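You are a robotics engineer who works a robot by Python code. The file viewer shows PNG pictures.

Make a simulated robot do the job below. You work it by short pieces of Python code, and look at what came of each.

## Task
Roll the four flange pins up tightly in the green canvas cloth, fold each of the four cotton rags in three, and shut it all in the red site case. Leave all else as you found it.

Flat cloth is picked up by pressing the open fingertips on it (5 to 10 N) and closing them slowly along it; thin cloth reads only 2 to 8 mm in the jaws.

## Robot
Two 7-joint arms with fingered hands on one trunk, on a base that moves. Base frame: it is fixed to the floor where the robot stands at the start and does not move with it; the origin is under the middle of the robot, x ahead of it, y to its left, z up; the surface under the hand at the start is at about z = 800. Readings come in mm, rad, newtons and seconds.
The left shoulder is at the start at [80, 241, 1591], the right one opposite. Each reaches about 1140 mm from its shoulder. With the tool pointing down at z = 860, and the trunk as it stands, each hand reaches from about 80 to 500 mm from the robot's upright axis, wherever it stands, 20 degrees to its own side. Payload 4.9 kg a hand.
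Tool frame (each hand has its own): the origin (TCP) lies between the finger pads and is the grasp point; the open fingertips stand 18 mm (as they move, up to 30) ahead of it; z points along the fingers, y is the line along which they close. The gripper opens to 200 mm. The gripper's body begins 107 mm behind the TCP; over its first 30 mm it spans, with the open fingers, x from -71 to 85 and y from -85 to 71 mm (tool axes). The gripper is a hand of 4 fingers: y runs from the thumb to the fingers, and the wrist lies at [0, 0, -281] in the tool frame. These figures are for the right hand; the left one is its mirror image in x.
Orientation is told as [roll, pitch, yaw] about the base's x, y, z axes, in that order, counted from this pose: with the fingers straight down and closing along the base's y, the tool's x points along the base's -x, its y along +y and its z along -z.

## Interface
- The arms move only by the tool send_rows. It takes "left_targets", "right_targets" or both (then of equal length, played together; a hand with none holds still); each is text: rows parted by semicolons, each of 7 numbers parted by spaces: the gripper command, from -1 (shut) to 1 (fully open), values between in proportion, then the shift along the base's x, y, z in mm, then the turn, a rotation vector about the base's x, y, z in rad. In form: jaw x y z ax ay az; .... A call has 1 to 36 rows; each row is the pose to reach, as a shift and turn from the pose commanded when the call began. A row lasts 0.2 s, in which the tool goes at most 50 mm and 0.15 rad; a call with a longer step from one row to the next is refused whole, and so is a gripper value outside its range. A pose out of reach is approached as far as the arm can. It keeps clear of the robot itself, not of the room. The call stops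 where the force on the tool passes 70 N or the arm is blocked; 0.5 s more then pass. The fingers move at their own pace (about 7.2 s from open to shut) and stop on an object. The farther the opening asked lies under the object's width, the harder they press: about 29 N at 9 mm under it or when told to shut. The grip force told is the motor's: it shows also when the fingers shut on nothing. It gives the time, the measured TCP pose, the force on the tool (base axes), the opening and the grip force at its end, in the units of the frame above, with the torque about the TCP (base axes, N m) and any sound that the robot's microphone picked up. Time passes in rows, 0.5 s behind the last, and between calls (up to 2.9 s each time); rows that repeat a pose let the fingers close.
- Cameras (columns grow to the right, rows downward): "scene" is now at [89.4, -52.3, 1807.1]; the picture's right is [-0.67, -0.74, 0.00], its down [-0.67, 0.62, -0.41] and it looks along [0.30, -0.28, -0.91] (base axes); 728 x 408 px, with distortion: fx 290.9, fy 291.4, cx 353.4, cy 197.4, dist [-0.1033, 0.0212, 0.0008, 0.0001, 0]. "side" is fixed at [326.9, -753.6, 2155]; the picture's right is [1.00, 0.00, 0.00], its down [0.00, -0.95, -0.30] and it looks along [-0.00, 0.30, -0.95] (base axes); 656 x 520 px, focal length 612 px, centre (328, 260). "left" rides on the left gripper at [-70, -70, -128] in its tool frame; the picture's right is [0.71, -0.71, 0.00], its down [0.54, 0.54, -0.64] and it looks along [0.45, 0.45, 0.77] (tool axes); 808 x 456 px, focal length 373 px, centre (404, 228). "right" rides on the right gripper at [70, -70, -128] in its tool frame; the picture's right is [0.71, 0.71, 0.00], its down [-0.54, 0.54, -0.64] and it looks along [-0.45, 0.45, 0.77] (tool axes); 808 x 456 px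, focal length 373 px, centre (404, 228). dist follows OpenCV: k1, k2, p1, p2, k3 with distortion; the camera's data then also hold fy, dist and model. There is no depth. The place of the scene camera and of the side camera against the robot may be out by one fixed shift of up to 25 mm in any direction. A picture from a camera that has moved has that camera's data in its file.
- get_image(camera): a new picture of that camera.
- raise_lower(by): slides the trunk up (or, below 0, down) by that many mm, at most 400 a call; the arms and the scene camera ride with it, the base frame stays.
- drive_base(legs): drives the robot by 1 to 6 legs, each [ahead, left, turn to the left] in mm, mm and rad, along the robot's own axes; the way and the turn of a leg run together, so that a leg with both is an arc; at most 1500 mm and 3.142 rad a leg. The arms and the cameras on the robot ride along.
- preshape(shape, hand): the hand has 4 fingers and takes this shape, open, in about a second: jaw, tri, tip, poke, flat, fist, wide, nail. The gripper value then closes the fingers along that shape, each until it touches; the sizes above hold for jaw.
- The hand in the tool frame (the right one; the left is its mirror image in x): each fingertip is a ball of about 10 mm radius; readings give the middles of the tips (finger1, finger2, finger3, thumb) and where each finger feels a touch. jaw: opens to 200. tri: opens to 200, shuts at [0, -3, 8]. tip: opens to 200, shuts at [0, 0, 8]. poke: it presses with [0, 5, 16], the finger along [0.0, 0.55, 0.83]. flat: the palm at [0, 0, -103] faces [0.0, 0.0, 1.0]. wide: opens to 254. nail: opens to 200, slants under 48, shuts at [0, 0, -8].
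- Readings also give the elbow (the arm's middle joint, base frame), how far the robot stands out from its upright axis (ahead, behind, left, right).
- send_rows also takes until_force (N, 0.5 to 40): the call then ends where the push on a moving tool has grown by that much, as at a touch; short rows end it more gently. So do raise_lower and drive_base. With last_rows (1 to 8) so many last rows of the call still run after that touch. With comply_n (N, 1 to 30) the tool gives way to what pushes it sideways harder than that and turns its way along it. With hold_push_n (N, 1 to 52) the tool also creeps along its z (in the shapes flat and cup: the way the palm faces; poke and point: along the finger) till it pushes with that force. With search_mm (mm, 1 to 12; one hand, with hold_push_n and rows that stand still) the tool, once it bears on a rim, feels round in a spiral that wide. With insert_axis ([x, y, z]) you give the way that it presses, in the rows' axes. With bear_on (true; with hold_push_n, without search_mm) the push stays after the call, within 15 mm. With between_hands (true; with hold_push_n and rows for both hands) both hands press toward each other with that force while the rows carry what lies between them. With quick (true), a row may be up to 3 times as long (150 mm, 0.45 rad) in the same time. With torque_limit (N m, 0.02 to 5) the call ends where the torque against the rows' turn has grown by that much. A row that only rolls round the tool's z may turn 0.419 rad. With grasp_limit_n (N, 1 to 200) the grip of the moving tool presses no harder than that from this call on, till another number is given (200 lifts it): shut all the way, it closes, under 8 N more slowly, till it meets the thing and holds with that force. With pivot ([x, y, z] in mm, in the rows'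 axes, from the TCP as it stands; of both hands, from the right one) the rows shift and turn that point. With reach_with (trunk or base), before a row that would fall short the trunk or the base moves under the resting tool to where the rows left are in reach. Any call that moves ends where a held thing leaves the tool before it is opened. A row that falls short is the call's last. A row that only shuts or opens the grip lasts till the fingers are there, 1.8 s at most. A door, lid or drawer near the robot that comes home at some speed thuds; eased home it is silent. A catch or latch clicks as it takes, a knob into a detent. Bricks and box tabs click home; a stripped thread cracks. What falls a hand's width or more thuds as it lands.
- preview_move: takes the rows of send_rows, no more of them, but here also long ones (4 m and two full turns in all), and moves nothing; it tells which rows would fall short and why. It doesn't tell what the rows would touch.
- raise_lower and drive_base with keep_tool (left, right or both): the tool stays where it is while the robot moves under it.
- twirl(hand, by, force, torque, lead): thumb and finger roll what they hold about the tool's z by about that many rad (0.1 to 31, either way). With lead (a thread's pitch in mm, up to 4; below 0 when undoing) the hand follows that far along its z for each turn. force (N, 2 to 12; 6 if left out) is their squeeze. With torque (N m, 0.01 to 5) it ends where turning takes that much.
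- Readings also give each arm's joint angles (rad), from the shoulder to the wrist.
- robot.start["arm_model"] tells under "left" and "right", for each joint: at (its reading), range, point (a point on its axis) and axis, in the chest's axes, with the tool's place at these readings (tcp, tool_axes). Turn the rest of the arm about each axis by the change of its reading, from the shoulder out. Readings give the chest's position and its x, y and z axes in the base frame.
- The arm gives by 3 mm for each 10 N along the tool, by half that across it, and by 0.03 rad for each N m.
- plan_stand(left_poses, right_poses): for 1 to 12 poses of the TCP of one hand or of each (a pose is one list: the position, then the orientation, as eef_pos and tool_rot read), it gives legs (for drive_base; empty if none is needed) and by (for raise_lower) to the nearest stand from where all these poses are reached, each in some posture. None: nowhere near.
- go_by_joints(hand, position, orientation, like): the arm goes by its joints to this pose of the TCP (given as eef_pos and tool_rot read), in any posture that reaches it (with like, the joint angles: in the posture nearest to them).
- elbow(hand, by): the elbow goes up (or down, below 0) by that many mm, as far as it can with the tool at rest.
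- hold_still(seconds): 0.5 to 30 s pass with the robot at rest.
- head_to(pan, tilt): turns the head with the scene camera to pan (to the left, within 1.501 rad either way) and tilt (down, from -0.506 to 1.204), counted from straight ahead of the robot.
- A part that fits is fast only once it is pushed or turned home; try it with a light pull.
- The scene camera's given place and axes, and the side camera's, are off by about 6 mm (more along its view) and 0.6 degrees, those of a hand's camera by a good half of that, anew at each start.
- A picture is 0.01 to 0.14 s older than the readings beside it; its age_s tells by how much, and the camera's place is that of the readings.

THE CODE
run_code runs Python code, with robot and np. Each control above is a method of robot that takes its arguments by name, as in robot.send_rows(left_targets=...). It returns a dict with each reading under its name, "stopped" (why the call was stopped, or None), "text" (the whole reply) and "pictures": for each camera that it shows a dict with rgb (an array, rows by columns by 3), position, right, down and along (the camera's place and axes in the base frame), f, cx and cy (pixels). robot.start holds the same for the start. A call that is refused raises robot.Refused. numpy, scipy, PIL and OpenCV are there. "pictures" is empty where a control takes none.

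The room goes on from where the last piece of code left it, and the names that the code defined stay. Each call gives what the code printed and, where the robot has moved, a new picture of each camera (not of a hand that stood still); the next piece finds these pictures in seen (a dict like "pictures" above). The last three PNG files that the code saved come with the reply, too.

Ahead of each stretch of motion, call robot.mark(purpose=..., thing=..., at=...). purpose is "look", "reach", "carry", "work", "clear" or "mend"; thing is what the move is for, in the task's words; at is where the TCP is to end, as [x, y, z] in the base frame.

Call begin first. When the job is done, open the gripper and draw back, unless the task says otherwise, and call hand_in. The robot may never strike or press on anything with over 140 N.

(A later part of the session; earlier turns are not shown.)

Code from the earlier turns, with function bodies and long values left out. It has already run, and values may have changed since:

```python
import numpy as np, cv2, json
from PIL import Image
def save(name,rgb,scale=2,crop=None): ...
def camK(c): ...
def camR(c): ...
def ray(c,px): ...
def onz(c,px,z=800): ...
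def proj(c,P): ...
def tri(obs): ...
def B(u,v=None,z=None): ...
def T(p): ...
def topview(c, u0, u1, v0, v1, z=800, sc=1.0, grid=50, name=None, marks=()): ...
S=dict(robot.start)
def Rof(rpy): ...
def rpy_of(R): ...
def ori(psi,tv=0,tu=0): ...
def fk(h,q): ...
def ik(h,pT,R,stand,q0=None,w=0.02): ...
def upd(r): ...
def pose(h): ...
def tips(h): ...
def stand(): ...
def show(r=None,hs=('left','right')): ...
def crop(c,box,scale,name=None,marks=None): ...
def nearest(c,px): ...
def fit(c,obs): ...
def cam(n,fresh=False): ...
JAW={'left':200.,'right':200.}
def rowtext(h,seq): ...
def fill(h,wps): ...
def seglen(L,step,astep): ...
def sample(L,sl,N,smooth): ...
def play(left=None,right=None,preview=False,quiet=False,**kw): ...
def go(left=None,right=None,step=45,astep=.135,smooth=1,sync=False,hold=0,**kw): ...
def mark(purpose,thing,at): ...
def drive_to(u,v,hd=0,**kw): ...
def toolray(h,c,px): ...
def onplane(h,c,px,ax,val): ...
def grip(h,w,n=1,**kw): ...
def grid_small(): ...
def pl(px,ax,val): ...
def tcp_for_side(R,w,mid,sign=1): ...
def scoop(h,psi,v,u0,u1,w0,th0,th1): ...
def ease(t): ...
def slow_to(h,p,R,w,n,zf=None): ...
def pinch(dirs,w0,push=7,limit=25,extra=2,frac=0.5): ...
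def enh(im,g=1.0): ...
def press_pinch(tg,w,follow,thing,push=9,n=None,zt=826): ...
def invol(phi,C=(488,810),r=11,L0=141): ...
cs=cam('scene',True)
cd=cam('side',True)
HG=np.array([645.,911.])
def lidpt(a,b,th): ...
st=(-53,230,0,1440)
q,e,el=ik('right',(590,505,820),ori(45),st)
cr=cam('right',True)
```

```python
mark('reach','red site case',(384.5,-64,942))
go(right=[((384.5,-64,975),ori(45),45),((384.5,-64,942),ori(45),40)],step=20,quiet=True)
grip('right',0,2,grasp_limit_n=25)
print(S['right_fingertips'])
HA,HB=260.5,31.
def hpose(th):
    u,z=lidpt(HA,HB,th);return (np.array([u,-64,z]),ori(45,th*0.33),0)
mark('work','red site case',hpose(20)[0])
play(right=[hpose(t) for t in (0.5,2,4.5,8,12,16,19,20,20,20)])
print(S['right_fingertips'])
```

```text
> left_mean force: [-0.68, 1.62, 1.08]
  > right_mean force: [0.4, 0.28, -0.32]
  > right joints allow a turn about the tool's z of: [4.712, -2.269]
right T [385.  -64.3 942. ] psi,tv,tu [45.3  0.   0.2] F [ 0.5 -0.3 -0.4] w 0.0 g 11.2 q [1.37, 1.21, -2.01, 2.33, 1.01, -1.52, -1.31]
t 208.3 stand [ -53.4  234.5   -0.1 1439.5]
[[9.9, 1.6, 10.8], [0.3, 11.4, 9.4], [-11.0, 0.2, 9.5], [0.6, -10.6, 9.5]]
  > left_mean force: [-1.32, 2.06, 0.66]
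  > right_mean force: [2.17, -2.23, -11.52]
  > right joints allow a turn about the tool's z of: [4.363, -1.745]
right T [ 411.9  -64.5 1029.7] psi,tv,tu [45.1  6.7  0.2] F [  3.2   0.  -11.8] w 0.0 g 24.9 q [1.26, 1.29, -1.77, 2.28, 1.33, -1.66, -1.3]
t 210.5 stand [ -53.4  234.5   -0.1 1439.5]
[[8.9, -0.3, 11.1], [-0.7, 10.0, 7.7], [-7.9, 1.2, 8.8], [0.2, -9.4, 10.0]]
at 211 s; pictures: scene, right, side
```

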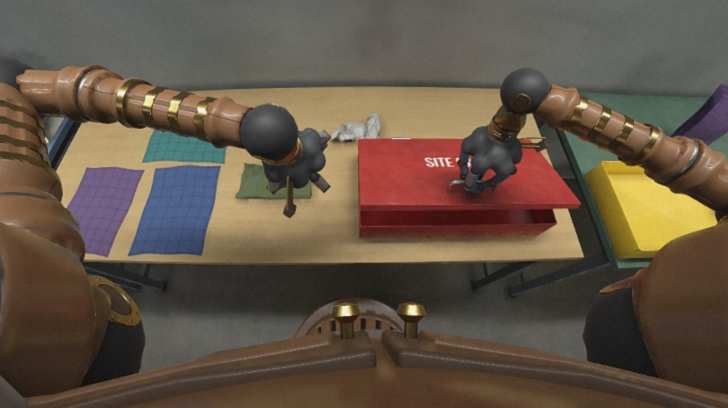

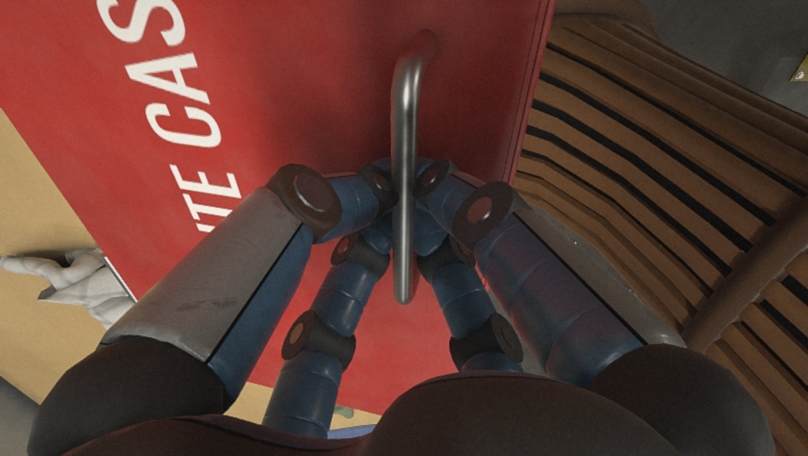

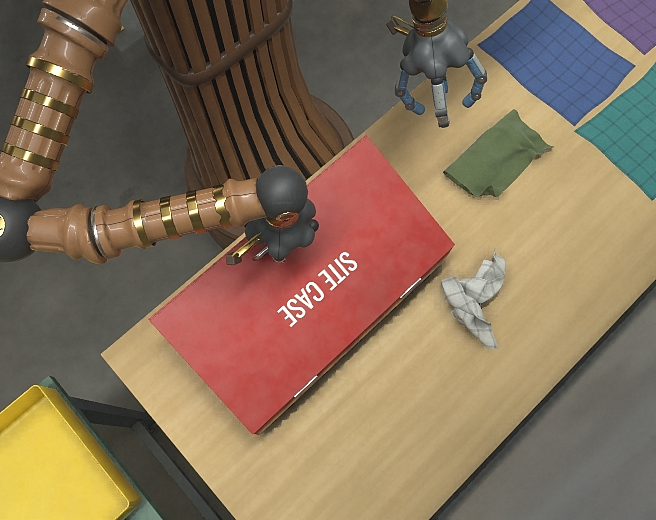

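```python
mark('work','red site case',hpose(57)[0])
def hpose(th):
    u,z=lidpt(HA,HB,th);return (np.array([u,-64,z+2.5]),ori(45,th*0.33),0)
ths=list(20+37*ease(np.linspace(0,1,13))[1:])
Ls=sample(*(lambda L:(L,seglen(L,45,.135)))(fill('left',[((465,335,1160),ori(-135,-21),60),((455,290,1250),ori(-135,-26),60)])),12,1)
play(right=[hpose(t) for t in ths],left=Ls)
go(left=[((420,150,1245),ori(-135,-35),60)])
cl=cam('left',True);cs=cam('scene',True);cd=cam('side',True)
```

```text
> right_touch: [-, -, -, [1.9, -9.1, 4.8]]
  > left joints allow a turn about the tool's z of: [4.014, -1.92]
  > right joints allow a turn about the tool's z of: [4.712, -1.571]
left T [ 456.8  289.8 1251.6] psi,tv,tu [-134.9  -26.2    0.2] F [-1.9 -0.6  2.3] w 60.1 g 0.1 q [0.62, 1.71, -1.44, 2.5, 1.32, -1.68, 1.09]
right T [ 529.9  -63.4 1147.2] psi,tv,tu [45.2 18.8 -0.2] F [  7.7  -1.  -27.3] w 0.0 g 25.3 q [0.96, 1.58, -1.64, 1.85, 1.81, -1.71, -1.47]
t 213.5 stand [ -53.4  234.5   -0.1 1444.2]
  > right_touch: [-, -, -, [2.1, -7.1, 3.7]]
  > left joints allow a turn about the tool's z of: [4.538, -1.571]
left T [ 417.8  151.6 1243.6] psi,tv,tu [-135.5  -34.6   -0.4] F [-2.5 -0.1  0.1] w 60.1 g 0.1 q [0.16, 1.8, -1.59, 2.41, 1.23, -1.76, 1.44]
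t 215.9 stand [ -53.4  234.5   -0.1 1444.8]
at 216 s; pictures: scene, right, left, side
```

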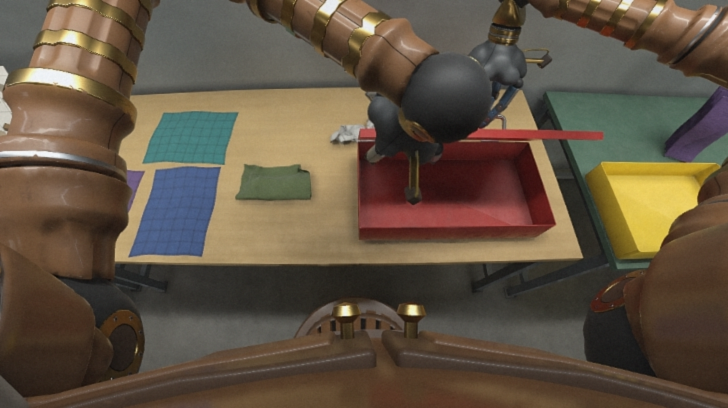

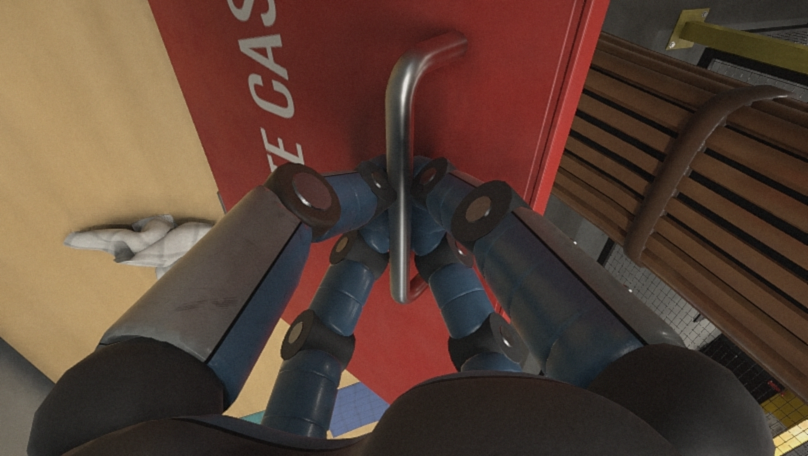

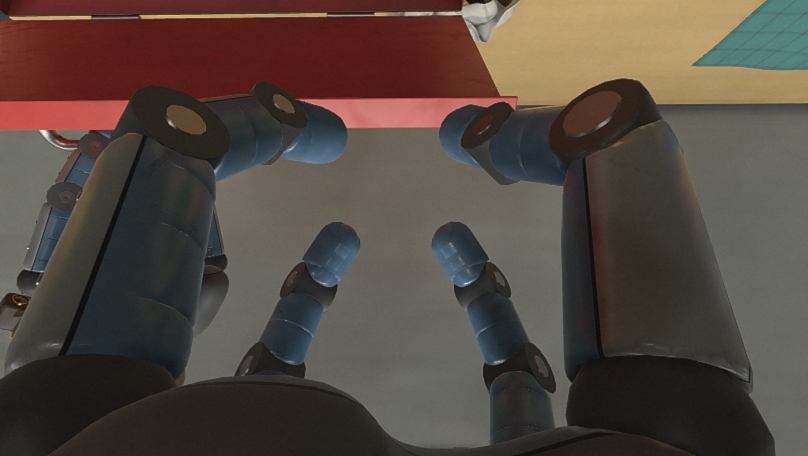

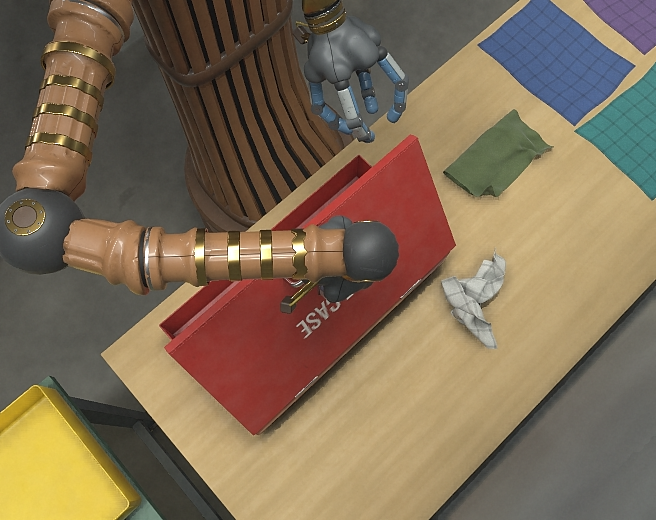

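```python
cl=cam('left',True);cd=cam('side',True)
def at_v(c,px,v):
    o=T(c['position']);d=T(ray(c,px));return o+d*(v-o[1])/d[1]
for n,c,px,v in (('side top L',cd,(415,134.5),224),('side top R',cd,(165,348),-351),('left skirt corner',cl,(517,97),224),('hinge side L',cd,(455.5,245),224)):
    p=at_v(c,px,v);print(n,p,np.hypot(*(p[[0,2]]-HG)),np.degrees(np.arctan2(p[2]-HG[1],HG[0]-p[0])))
o=T(cl['position'])
for px in ((400,128),(400,98),(400,15)):
    d=T(ray(cl,px));ts=np.linspace(50,500,901);P=o+ts[:,None]*d;r=np.hypot(P[:,0]-HG[0],P[:,2]-HG[1]);i=np.argmin(abs(r-306)) if px[1]>50 else r.argmin()
    print(px,P[i],r[i],np.degrees(np.arctan2(P[i,2]-HG[1],HG[0]-P[i,0])))
show()
```

```text
side top L [ 474.4  224.  1170.6] 310.66491578940986 56.681174304010554
side top R [ 469.3 -351.  1172.9] 315.35262664480183 56.15062713036484
left skirt corner [ 477.7  224.  1144.4] 287.14532100890494 54.363580386253666
hinge side L [645.1 224.  914.2] 3.247020905139371 92.0846971410527
(400, 128) [ 477.7  146.9 1167. ] 305.8673110171894 56.83582102333297
(400, 98) [ 461.7  147.2 1155.9] 305.8842404794495 53.18152240045055
(400, 15) [615.8 143.4 938.8] 40.32465281736489 43.619177354083
left T [ 417.8  151.6 1243.6] psi,tv,tu [-135.5  -34.6   -0.4] F [-2.5 -0.1  0.1] w 60.1 g 0.1 q [0.16, 1.8, -1.59, 2.41, 1.23, -1.76, 1.44]
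right T [ 529.6  -63.4 1146. ] psi,tv,tu [45.1 19.1 -0.2] F [  5.9  -0.7 -24.7] w 0.0 g 24.8 q [0.96, 1.58, -1.64, 1.84, 1.81, -1.71, -1.46]
t 215.9 stand [ -53.4  234.5   -0.1 1444.8]
at 216 s; pictures: none, as the robot has not moved
```

```python
def epose(th,a=282,b=-3,w=26,rel=3):
    u,z=lidpt(a,b,th);R=ori(-135,th-90+rel)
    return (np.array([u,150,z])-T(R@np.array([0,0,8.])),R,w)
mark('reach','red site case',epose(56)[0])
pr,Rr_=pose('right');pr=T(pr)
go(left=[epose(56,350,-7,68),epose(56,318,-7,68),epose(56,282,-6,60)],right=[(pr+[1.5,0,-4.5],Rr_,0)],step=20)
play(left=[epose(56,282,-4,26)]*2)
print(S['left_fingertips'])
```

```text
> left joints allow a turn about the tool's z of: [4.538, -1.92]
  > right joints allow a turn about the tool's z of: [4.712, -1.571]
left T [ 478.1  149.8 1148.1] psi,tv,tu [-134.7  -31.1    0.2] F [-2.1  0.6  0.8] w 60.1 g 0.1 q [0.21, 1.69, -1.78, 2.26, 1.05, -1.61, 1.31]
right T [ 530.1  -63.6 1145.3] psi,tv,tu [44.9 19.  -0.3] F [ -1.   -0.2 -11.1] w 0.0 g 24.5 q [0.96, 1.58, -1.64, 1.84, 1.81, -1.72, -1.46]
t 218.6 stand [ -53.4  234.6   -0.1 1443.6]
  > left_touch: [-, [-6.5, 20.1, 9.1], [19.7, -6.4, 9.0], -]
  > left joints allow a turn about the tool's z of: [4.538, -1.92]
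left T [ 480.4  149.7 1149.9] psi,tv,tu [-135.2  -31.    -0. ] F [-1.2  0.2  1.5] w 29.4 g 6.1 q [0.22, 1.69, -1.77, 2.26, 1.05, -1.6, 1.3]
t 219.5 stand [ -53.4  234.5   -0.1 1443.6]
[[-24.7, 0.1, 7.6], [0.0, 25.9, 10.1], [25.8, -0.1, 8.9], [-0.5, -24.2, 8.1]]
at 219 s; pictures: scene, left, side
```

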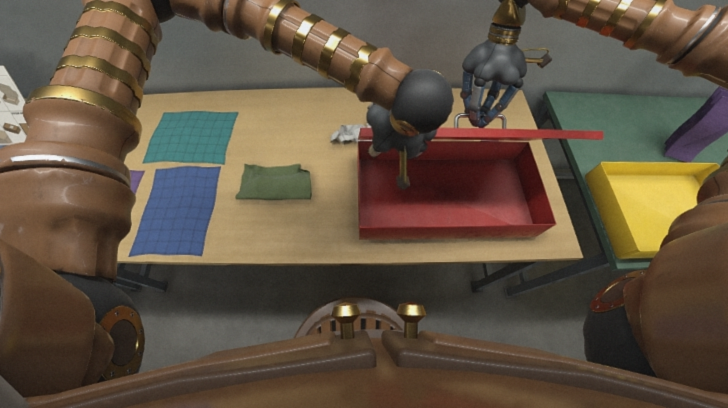

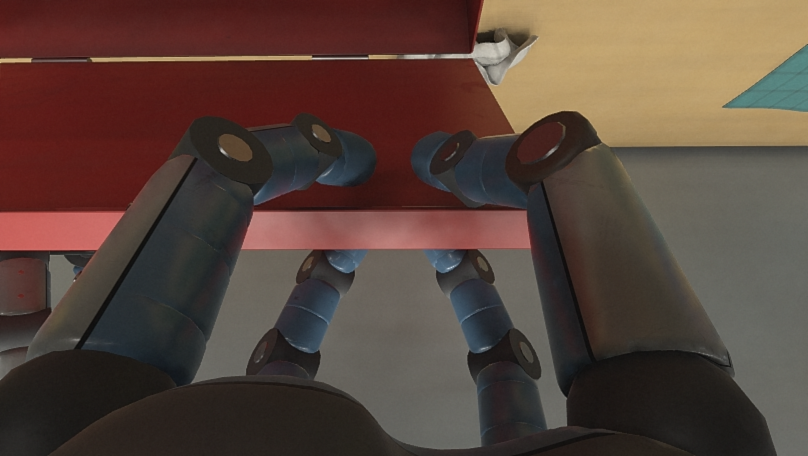

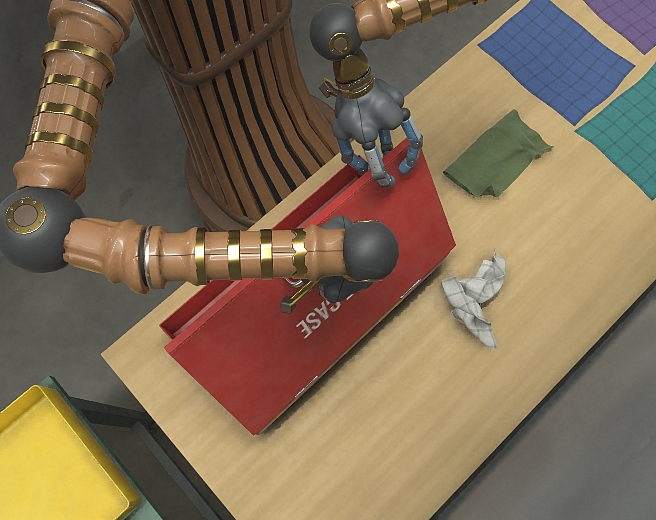

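```python
mark('clear','red site case',(450,-150,1270))
pr,Rr_=pose('right');pr=T(pr)
e0=epose(56,282,1,18)
play(left=[epose(56,282,-1,22),e0,e0,e0,e0,e0,e0,e0],right=[(pr+[0,0,-1],Rr_,0)]+[(pr+[0,0,-2],Rr_,42)]*7,quiet=True,grasp_limit_n=15)
print(T(S['left_force']),T(S['right_force']),S['right_width'])
go(right=[(pr+[22,0,45],Rr_,42),(pr+[5,-30,130],ori(45,8),42),((420,-170,1270),ori(45,0),42),((340,-200,1200),ori(45,0),42)] ,preview=True)
```

```text
[-5.5 -1.4  0.1] [3.1 0.1 0. ] 42.2
every row is in reach
right fingertips at the last pose, as now bent (base frame): [[55.0, -382.0, 1191.0], [87.0, -353.0, 1191.0], [116.0, -384.0, 1191.0], [85.0, -414.0, 1191.0]]
at 222 s; pictures: scene, right, side
```

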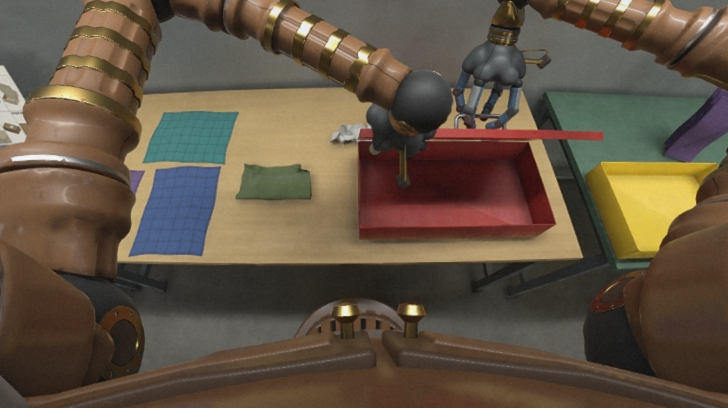

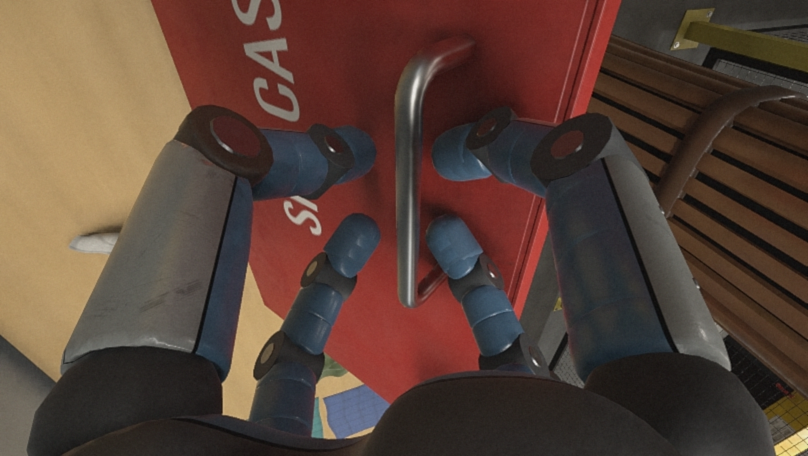

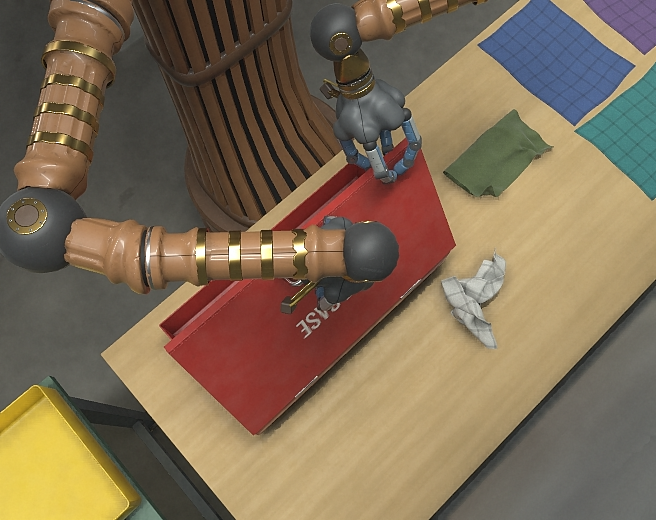

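```python
mark('clear','red site case',(380,-170,1200))
go(right=[(pr+[22,0,45],Rr_,42),(pr+[5,-30,125],ori(45,8),42),((430,-160,1260),ori(45,0),42),((380,-170,1200),ori(45,0),42)],quiet=True)
mark('work','red site case',epose(100)[0])
play(left=[epose(t,282,1,18) for t in 56+40*ease(np.linspace(0,1,11))[1:]])
r=play(left=[epose(t,282,1,18) for t in np.arange(97,111,1.)],until_force=6)
p,R=pose('left');c=T(p+R@np.array([0,0,8.]));print(np.degrees(np.arctan2(c[2]-HG[1],HG[0]-c[0])))
```

```text
> left_touch: [[-20.9, 2.8, -12.8], [-3.3, 10.6, 4.0], [11.9, -3.4, 4.7], [3.8, -25.2, -14.5]]
  > left joints allow a turn about the tool's z of: [3.142, -2.793]
left T [ 676.8  150.4 1199.9] psi,tv,tu [-134.9    9.1   -0.1] F [  0.9   2.  -13.5] w 27.7 g 15.4 q [0.14, 1.62, -1.56, 1.2, 1.75, -1.67, 0.29]
t 226.5 stand [ -53.5  234.6   -0.1 1442.6]
STOPPED: stopped in row 6 (left hand): the force on the tool changed by as much as was asked; the commanded pose now lies on the row's line, as far along as the tool got
  > left_touch: [[-22.5, 1.7, -13.3], [-3.1, 11.1, 4.8], [13.3, -4.0, 7.3], [4.6, -25.5, -13.8]]
  > left joints allow a turn about the tool's z of: [3.142, -2.967]
  > stopped in row 6 (left hand): the force on the tool changed by as much as was asked; the commanded pose now lies on the row's line, as far along as the tool got
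left T [ 694.7  150.2 1197.4] psi,tv,tu [-135.    13.3   -0. ] F [ -1.9   4.  -11.7] w 27.5 g 15.1 q [0.07, 1.6, -1.54, 1.02, 1.77, -1.74, 0.18]
t 228.1 stand [ -53.4  234.6   -0.1 1442.7]
99.74022774516621
at 228 s; pictures: scene, right, left, side
```

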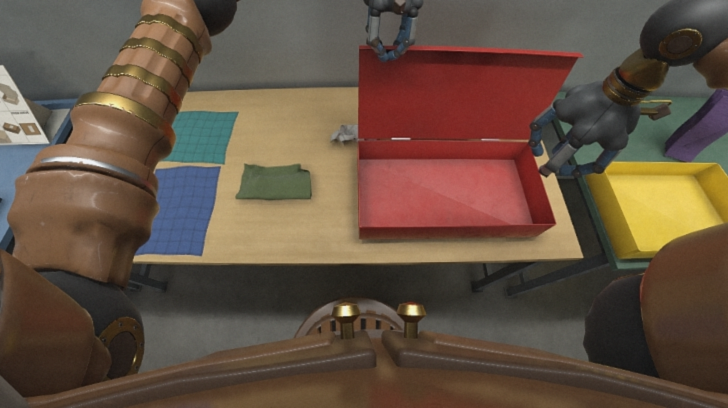

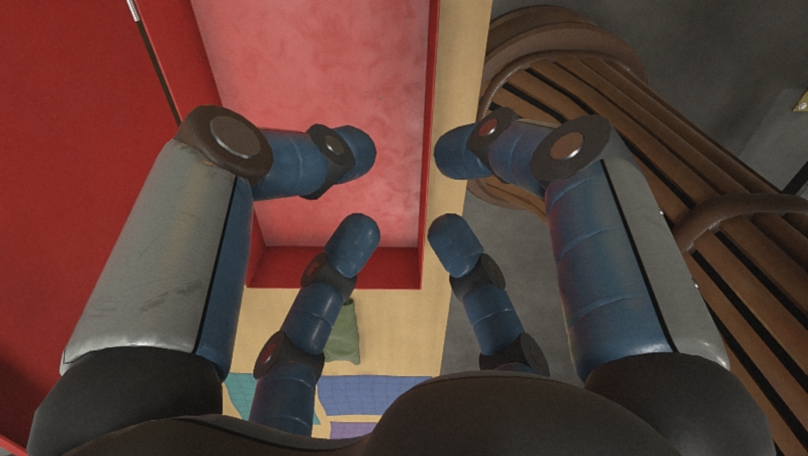

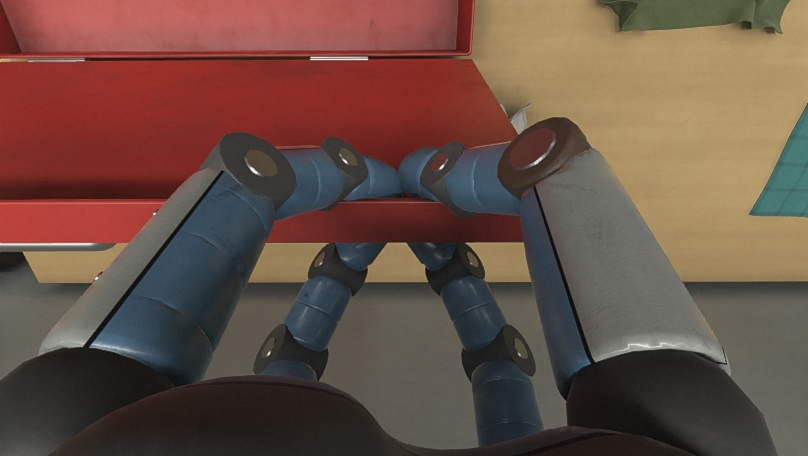

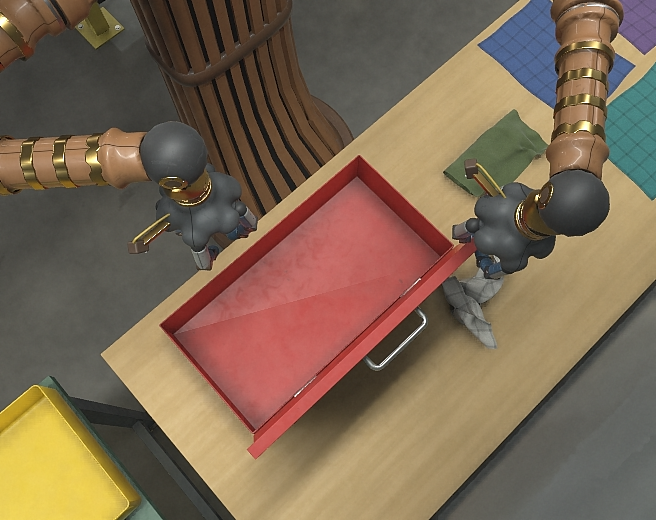

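```python
mark('clear','red site case',epose(100,350,-7)[0])
p,R=pose('left');p=T(p)
play(left=[(p+[-1-6*f,0,1*f],R,62) for f in np.linspace(0,1,7)]+[(p+[-7,0,1],R,62)]*2)
cl=cam('left',True);cd=cam('side',True)
```

```text
> left_mean force: [-0.58, 1.56, -0.04]
  > right_mean force: [0.58, -0.55, -1.44]
  > left joints allow a turn about the tool's z of: [3.142, -2.793]
left T [ 686.7  149.1 1198. ] psi,tv,tu [-135.2   14.7    0.2] F [-1.5  0.7  0. ] w 62.8 g 0.0 q [0.07, 1.6, -1.54, 1.02, 1.78, -1.76, 0.18]
t 231.0 stand [ -53.4  234.5   -0.1 1442.7]
at 231 s; pictures: scene, left, side
```

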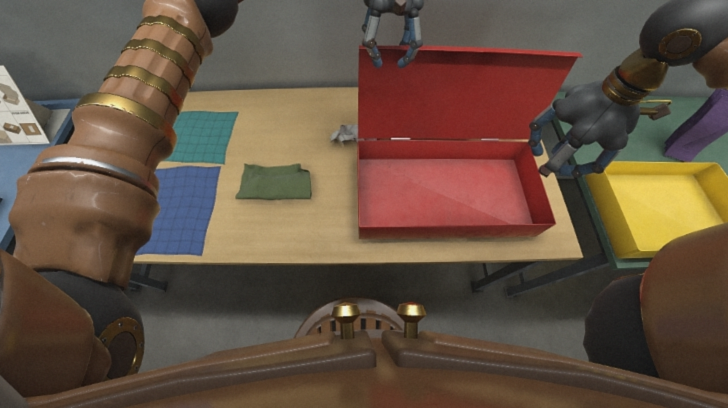

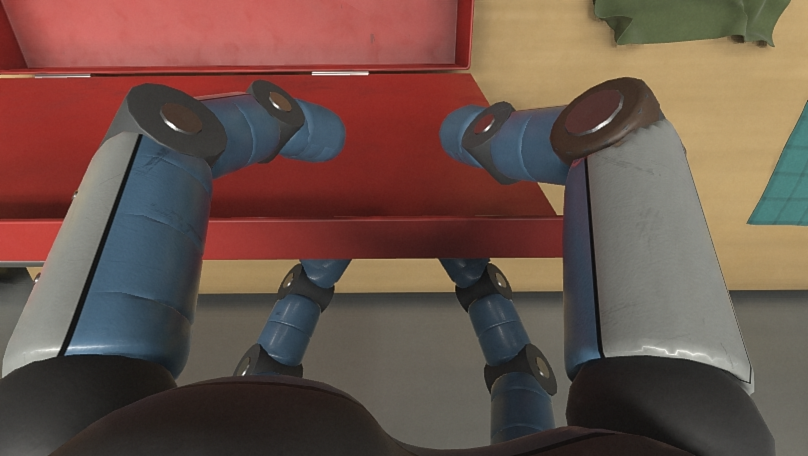

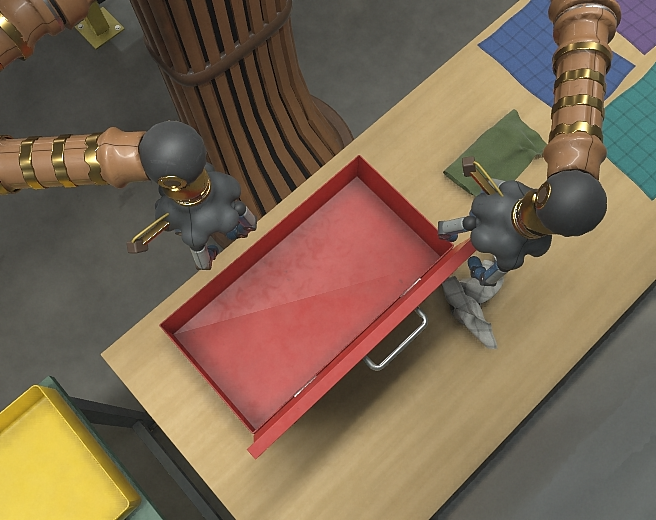

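```python
mark('clear','red site case',(690,200,1262))
p,R=pose('left');p=T(p)
mark('reach','green canvas cloth',(521,502,885))
go(left=[(p+[9,10,52],ori(-135,10),70),((660,300,1250),ori(-135,4),135),((560,470,1050),ori(-135),135),((523,502,920),ori(-135),135),((522,502,880),ori(-135),135)])
cl=cam('left',True)
Image.fromarray(enh(topview(cl,440,660,360,660,815,4,grid=20,marks=tips('left')))).save('a.png')
Image.fromarray(enh(topview(cam('side',True),440,660,360,660,812,4,grid=20))).save('b.png')
```

```text
> left joints allow a turn about the tool's z of: [3.316, -3.491]
left T [521.7 503.  880.5] psi,tv,tu [-135.3    0.2    0. ] F [-1.6 -0.2  0.7] w 134.4 g 0.0 q [1.02, 1.29, -2.01, 1.91, 1.14, -1.27, 0.23]
t 234.8 stand [ -53.4  234.5   -0.1 1442.9]
at 235 s; pictures: scene, left, side, a.png, b.png
```

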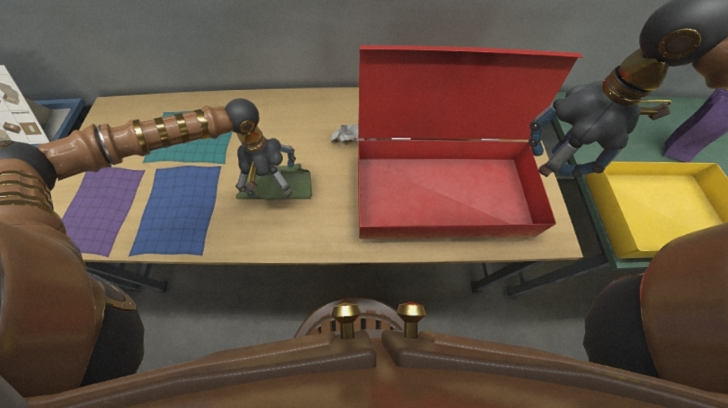

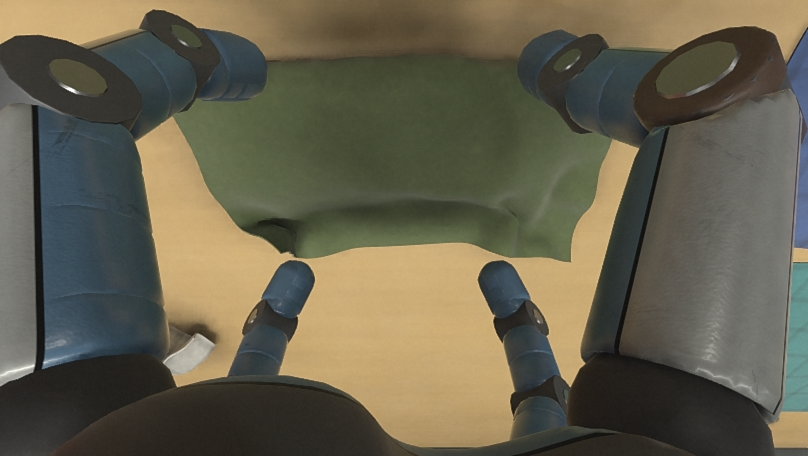

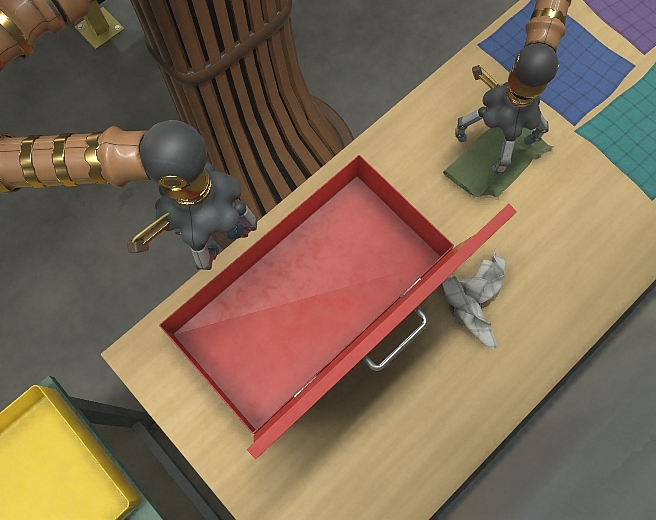

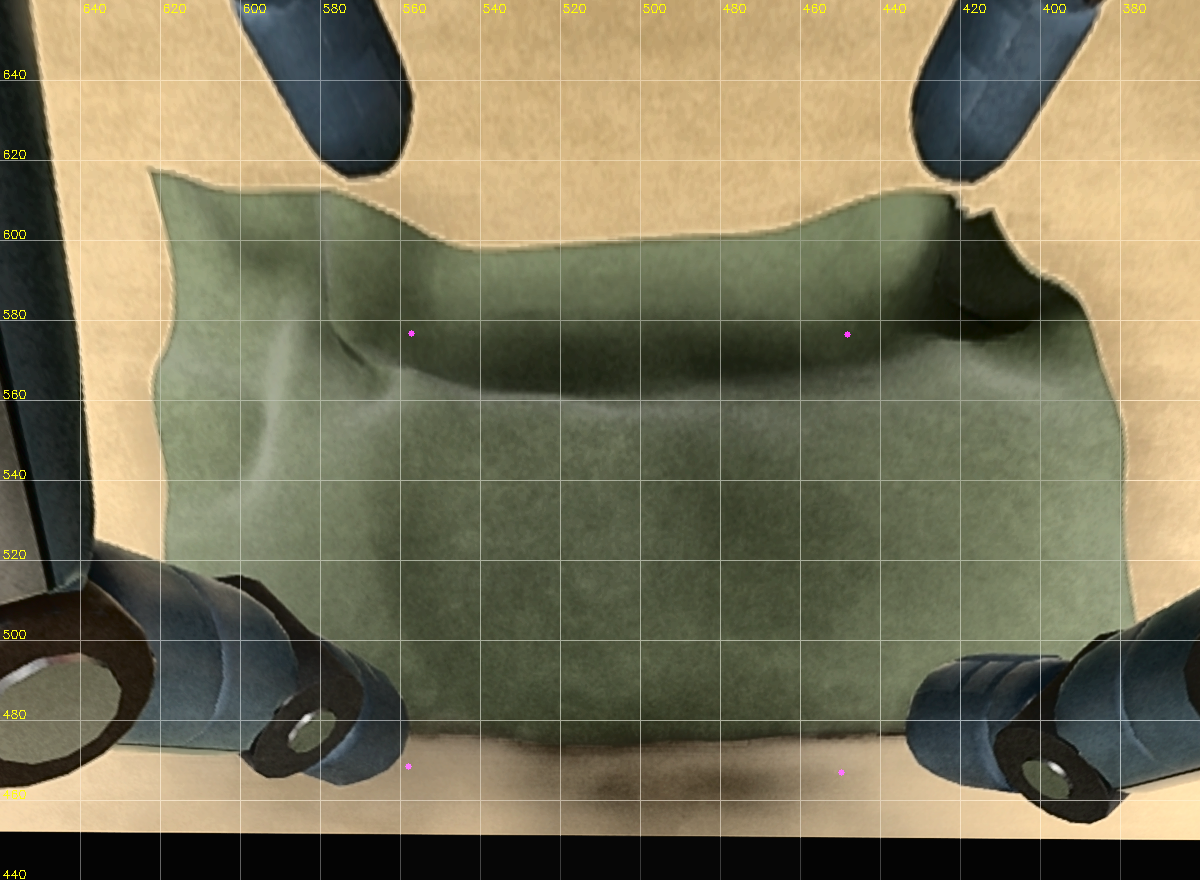

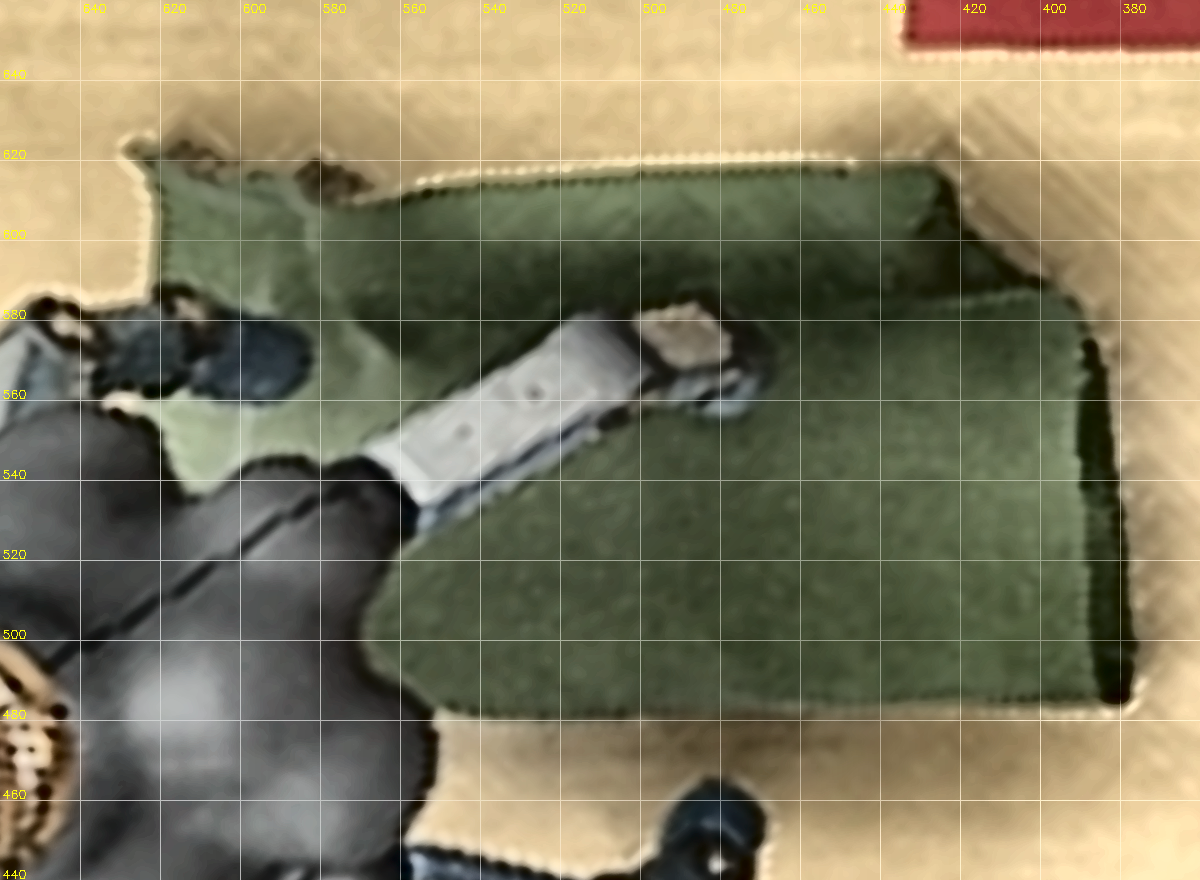

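```python
mark('reach','green canvas cloth',(519,502,818))
go(left=[((519,502,840),ori(-135),135),((519,502,824),None,135)],step=16,quiet=True)
play(left=[(np.array([519,502,820.]),ori(-135),135)]*3,hold_push_n=7,quiet=True)
print(tips('left'),T(S['left_force']))
p,R=pose('left');p=T(p)
play(left=[(p,R,0)]*3,hold_push_n=7,grasp_limit_n=16)
print(tips('left'))
```

```text
[[465.1 446.9 810.9]
 [574.6 446.4 811.6]
 [573.7 555.4 811.1]
 [465.5 555.4 811. ]] [-1.2  0.2  7.5]
  > left_mean force: [-1.39, 3.1, 5.96]
  > left_touch: [-, -, -, [6.7, -44.0, 8.4]]
  > right_mean force: [0.92, 0.6, -0.54]
  > left joints allow a turn about the tool's z of: [3.491, -3.665]
left T [519.3 500.7 819.2] psi,tv,tu [-134.7   -0.3    0.1] F [-3.6  1.6  6.9] w 85.9 g 16.0 q [1.0, 1.21, -2.08, 1.82, 1.06, -1.2, 0.23]
t 240.9 stand [ -53.5  234.6   -0.1 1442.6]
[[477.8 471.6 811.9]
 [559.5 470.4 812. ]
 [562.6 531.5 813.3]
 [483.6 536.5 811.3]]
at 241 s; pictures: scene, left, side
```

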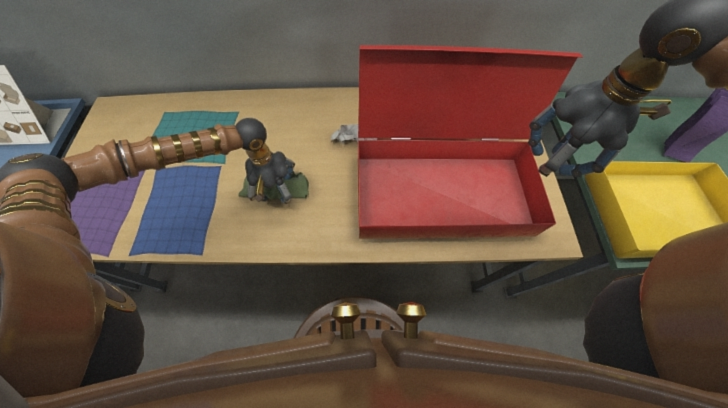

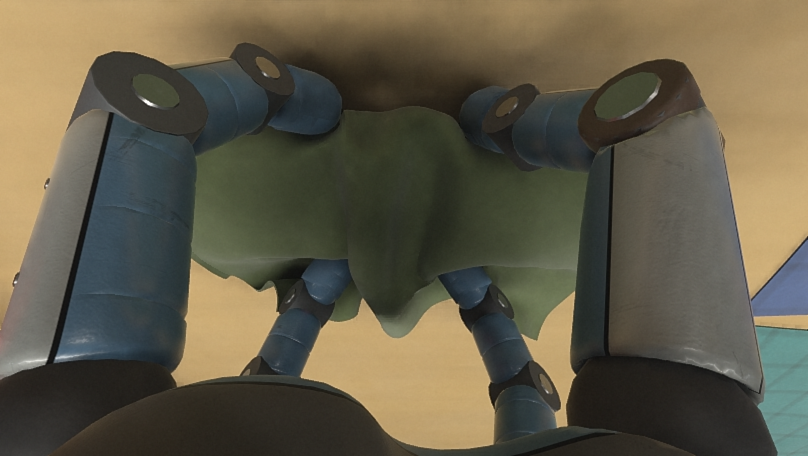

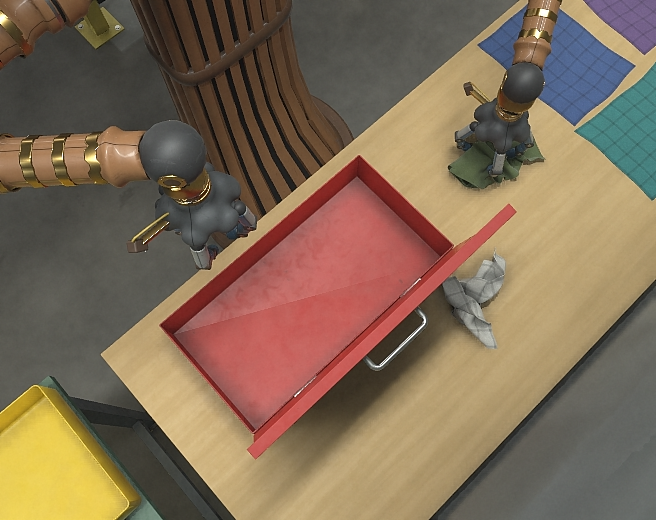

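```python
mark('carry','green canvas cloth',(519,501,850))
p,R=pose('left');p=T(p)
play(left=[(p+[0,0,z],R,0) for z in (2,5,9,14,20,26,30,32,32,32)],grasp_limit_n=22)
print(tips('left'))
crop(cam('side',True),(420,80,570,210),7,'b.png');
crop(cam('scene',True),(210,110,340,220),8,'a.png');
```

```text
> left_mean force: [-0.36, 1.33, 0.06]
  > right_mean force: [-0.04, 0.5, -1.54]
  > left joints allow a turn about the tool's z of: [3.491, -3.665]
left T [520.3 501.  848.4] psi,tv,tu [-134.8    0.2   -0. ] F [-1.   0.5  0.6] w 27.7 g 9.9 q [1.01, 1.24, -2.04, 1.86, 1.1, -1.24, 0.23]
t 245.0 stand [ -53.4  234.5   -0.1 1442.6]
[[509.2 490.9 845.3]
 [528.7 491.9 846. ]
 [531.7 513.8 846. ]
 [509.6 511.5 844.8]]
at 245 s; pictures: scene, left, side, b.png, a.png
```

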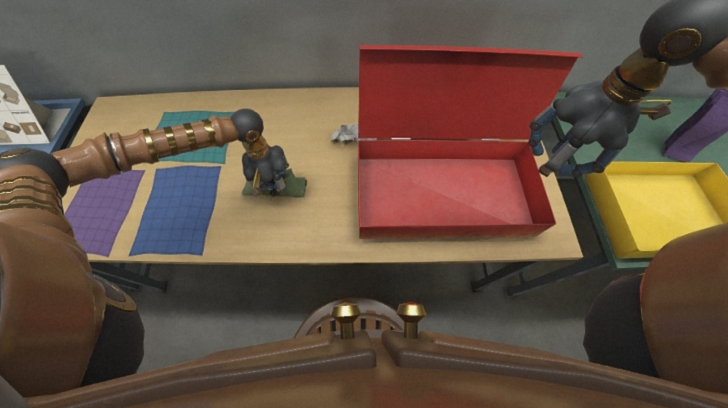

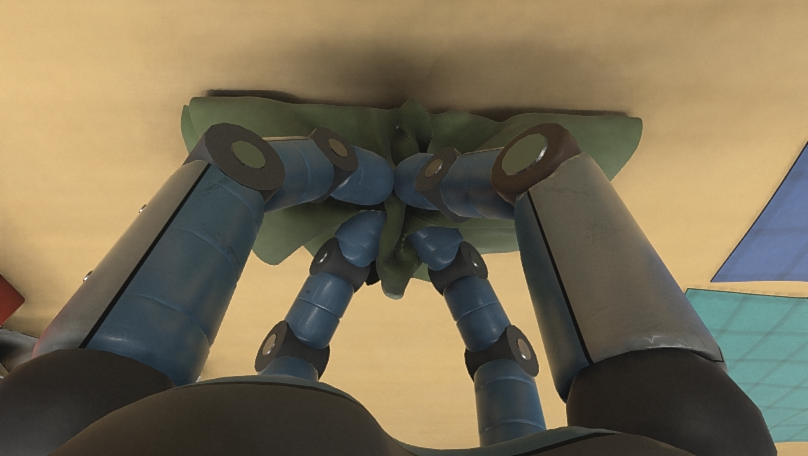

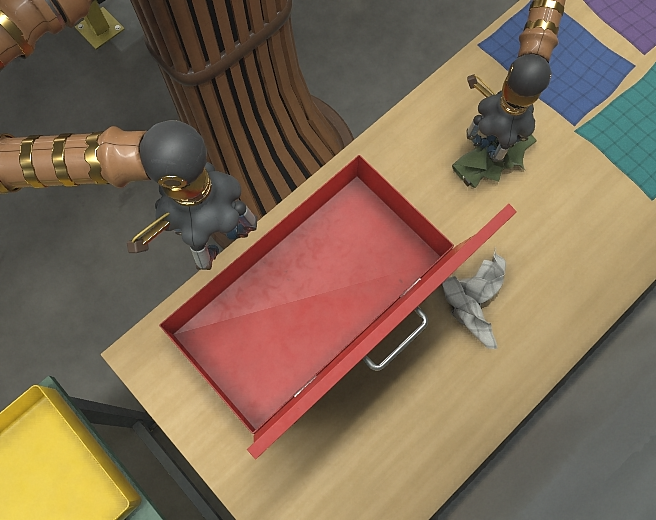

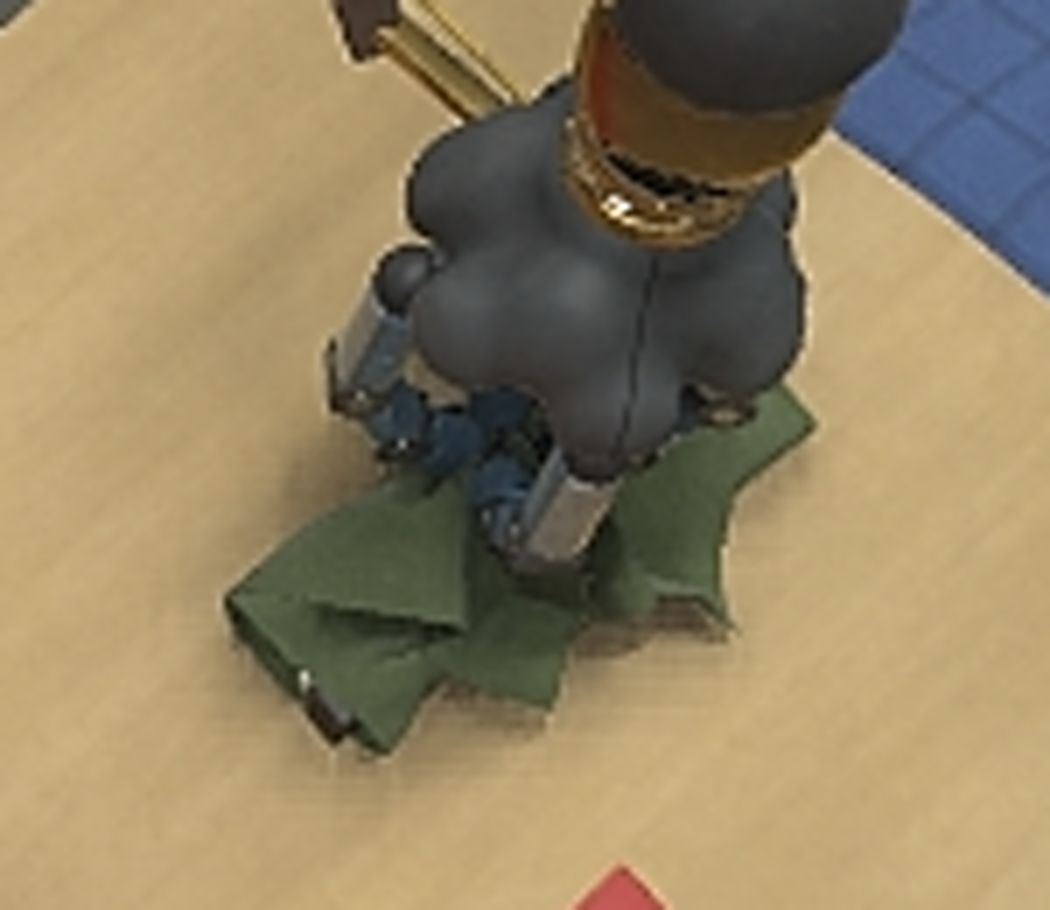

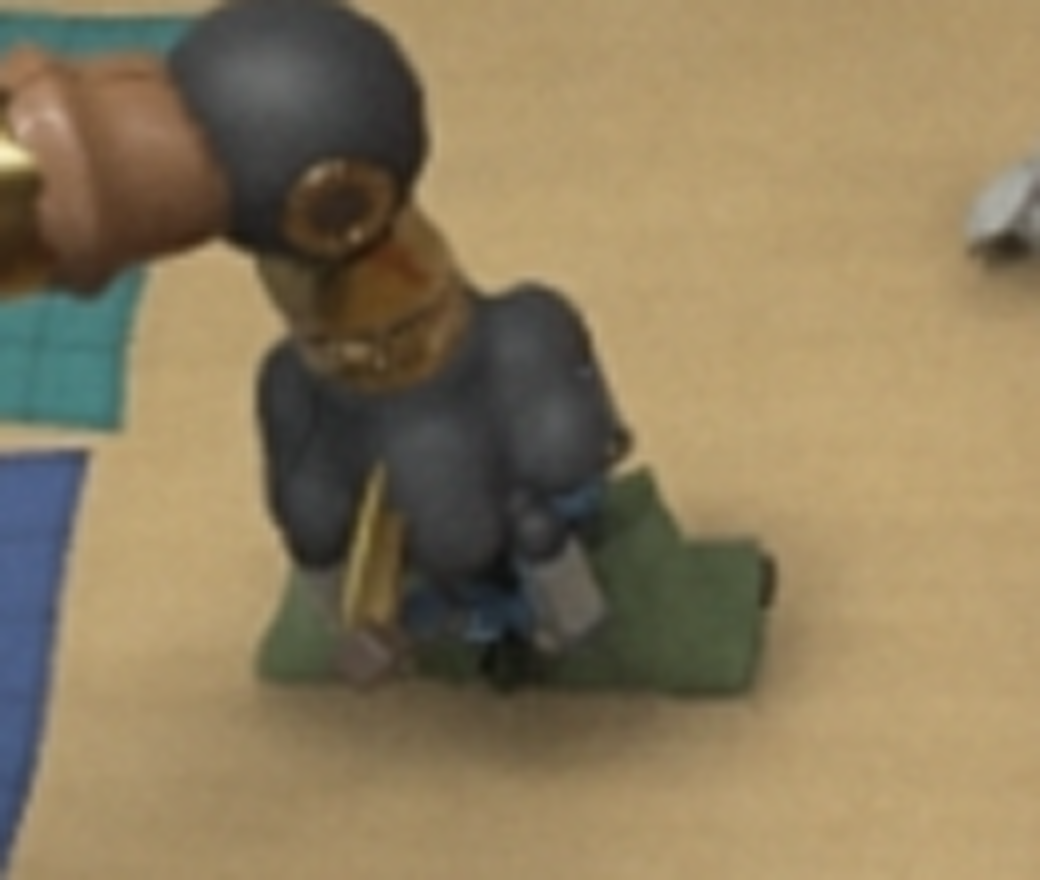

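```python
mark('mend','green canvas cloth',(520,501,820))
p,R=pose('left');p=T(p)
r=play(left=[(np.array([520,501,z]),R,0) for z in (846,843,840)],until_force=5,quiet=True)
p,R=pose('left');p=T(p);print(p)
ws=np.arange(8,86,5.3)
zs=np.interp(ws,[0,45,62,75,86],[p[2],p[2],833,824,820])
play(left=[(np.array([520,501,z]),R,w) for z,w in zip(zs,ws)])
print(tips('left'))
crop(cam('side',True),(420,80,570,210),7,'b.png');
```

```text
[519.8 501.1 839.6]
  > left_touch: [-, -, [47.8, 2.2, 16.2], -]
  > left joints allow a turn about the tool's z of: [3.491, -3.665]
left T [519.9 499.4 832.6] psi,tv,tu [-134.9   -1.5    0.7] F [-9.8 -2.3 31.6] w 84.0 g 0.0 q [1.0, 1.23, -2.07, 1.85, 1.04, -1.22, 0.25]
t 250.6 stand [ -53.6  234.5   -0.1 1442.8]
[[483.6 464.  823.2]
 [556.6 462.3 826. ]
 [554.6 534.2 829. ]
 [484.1 536.  824.1]]
at 251 s; pictures: scene, left, side, b.png
```

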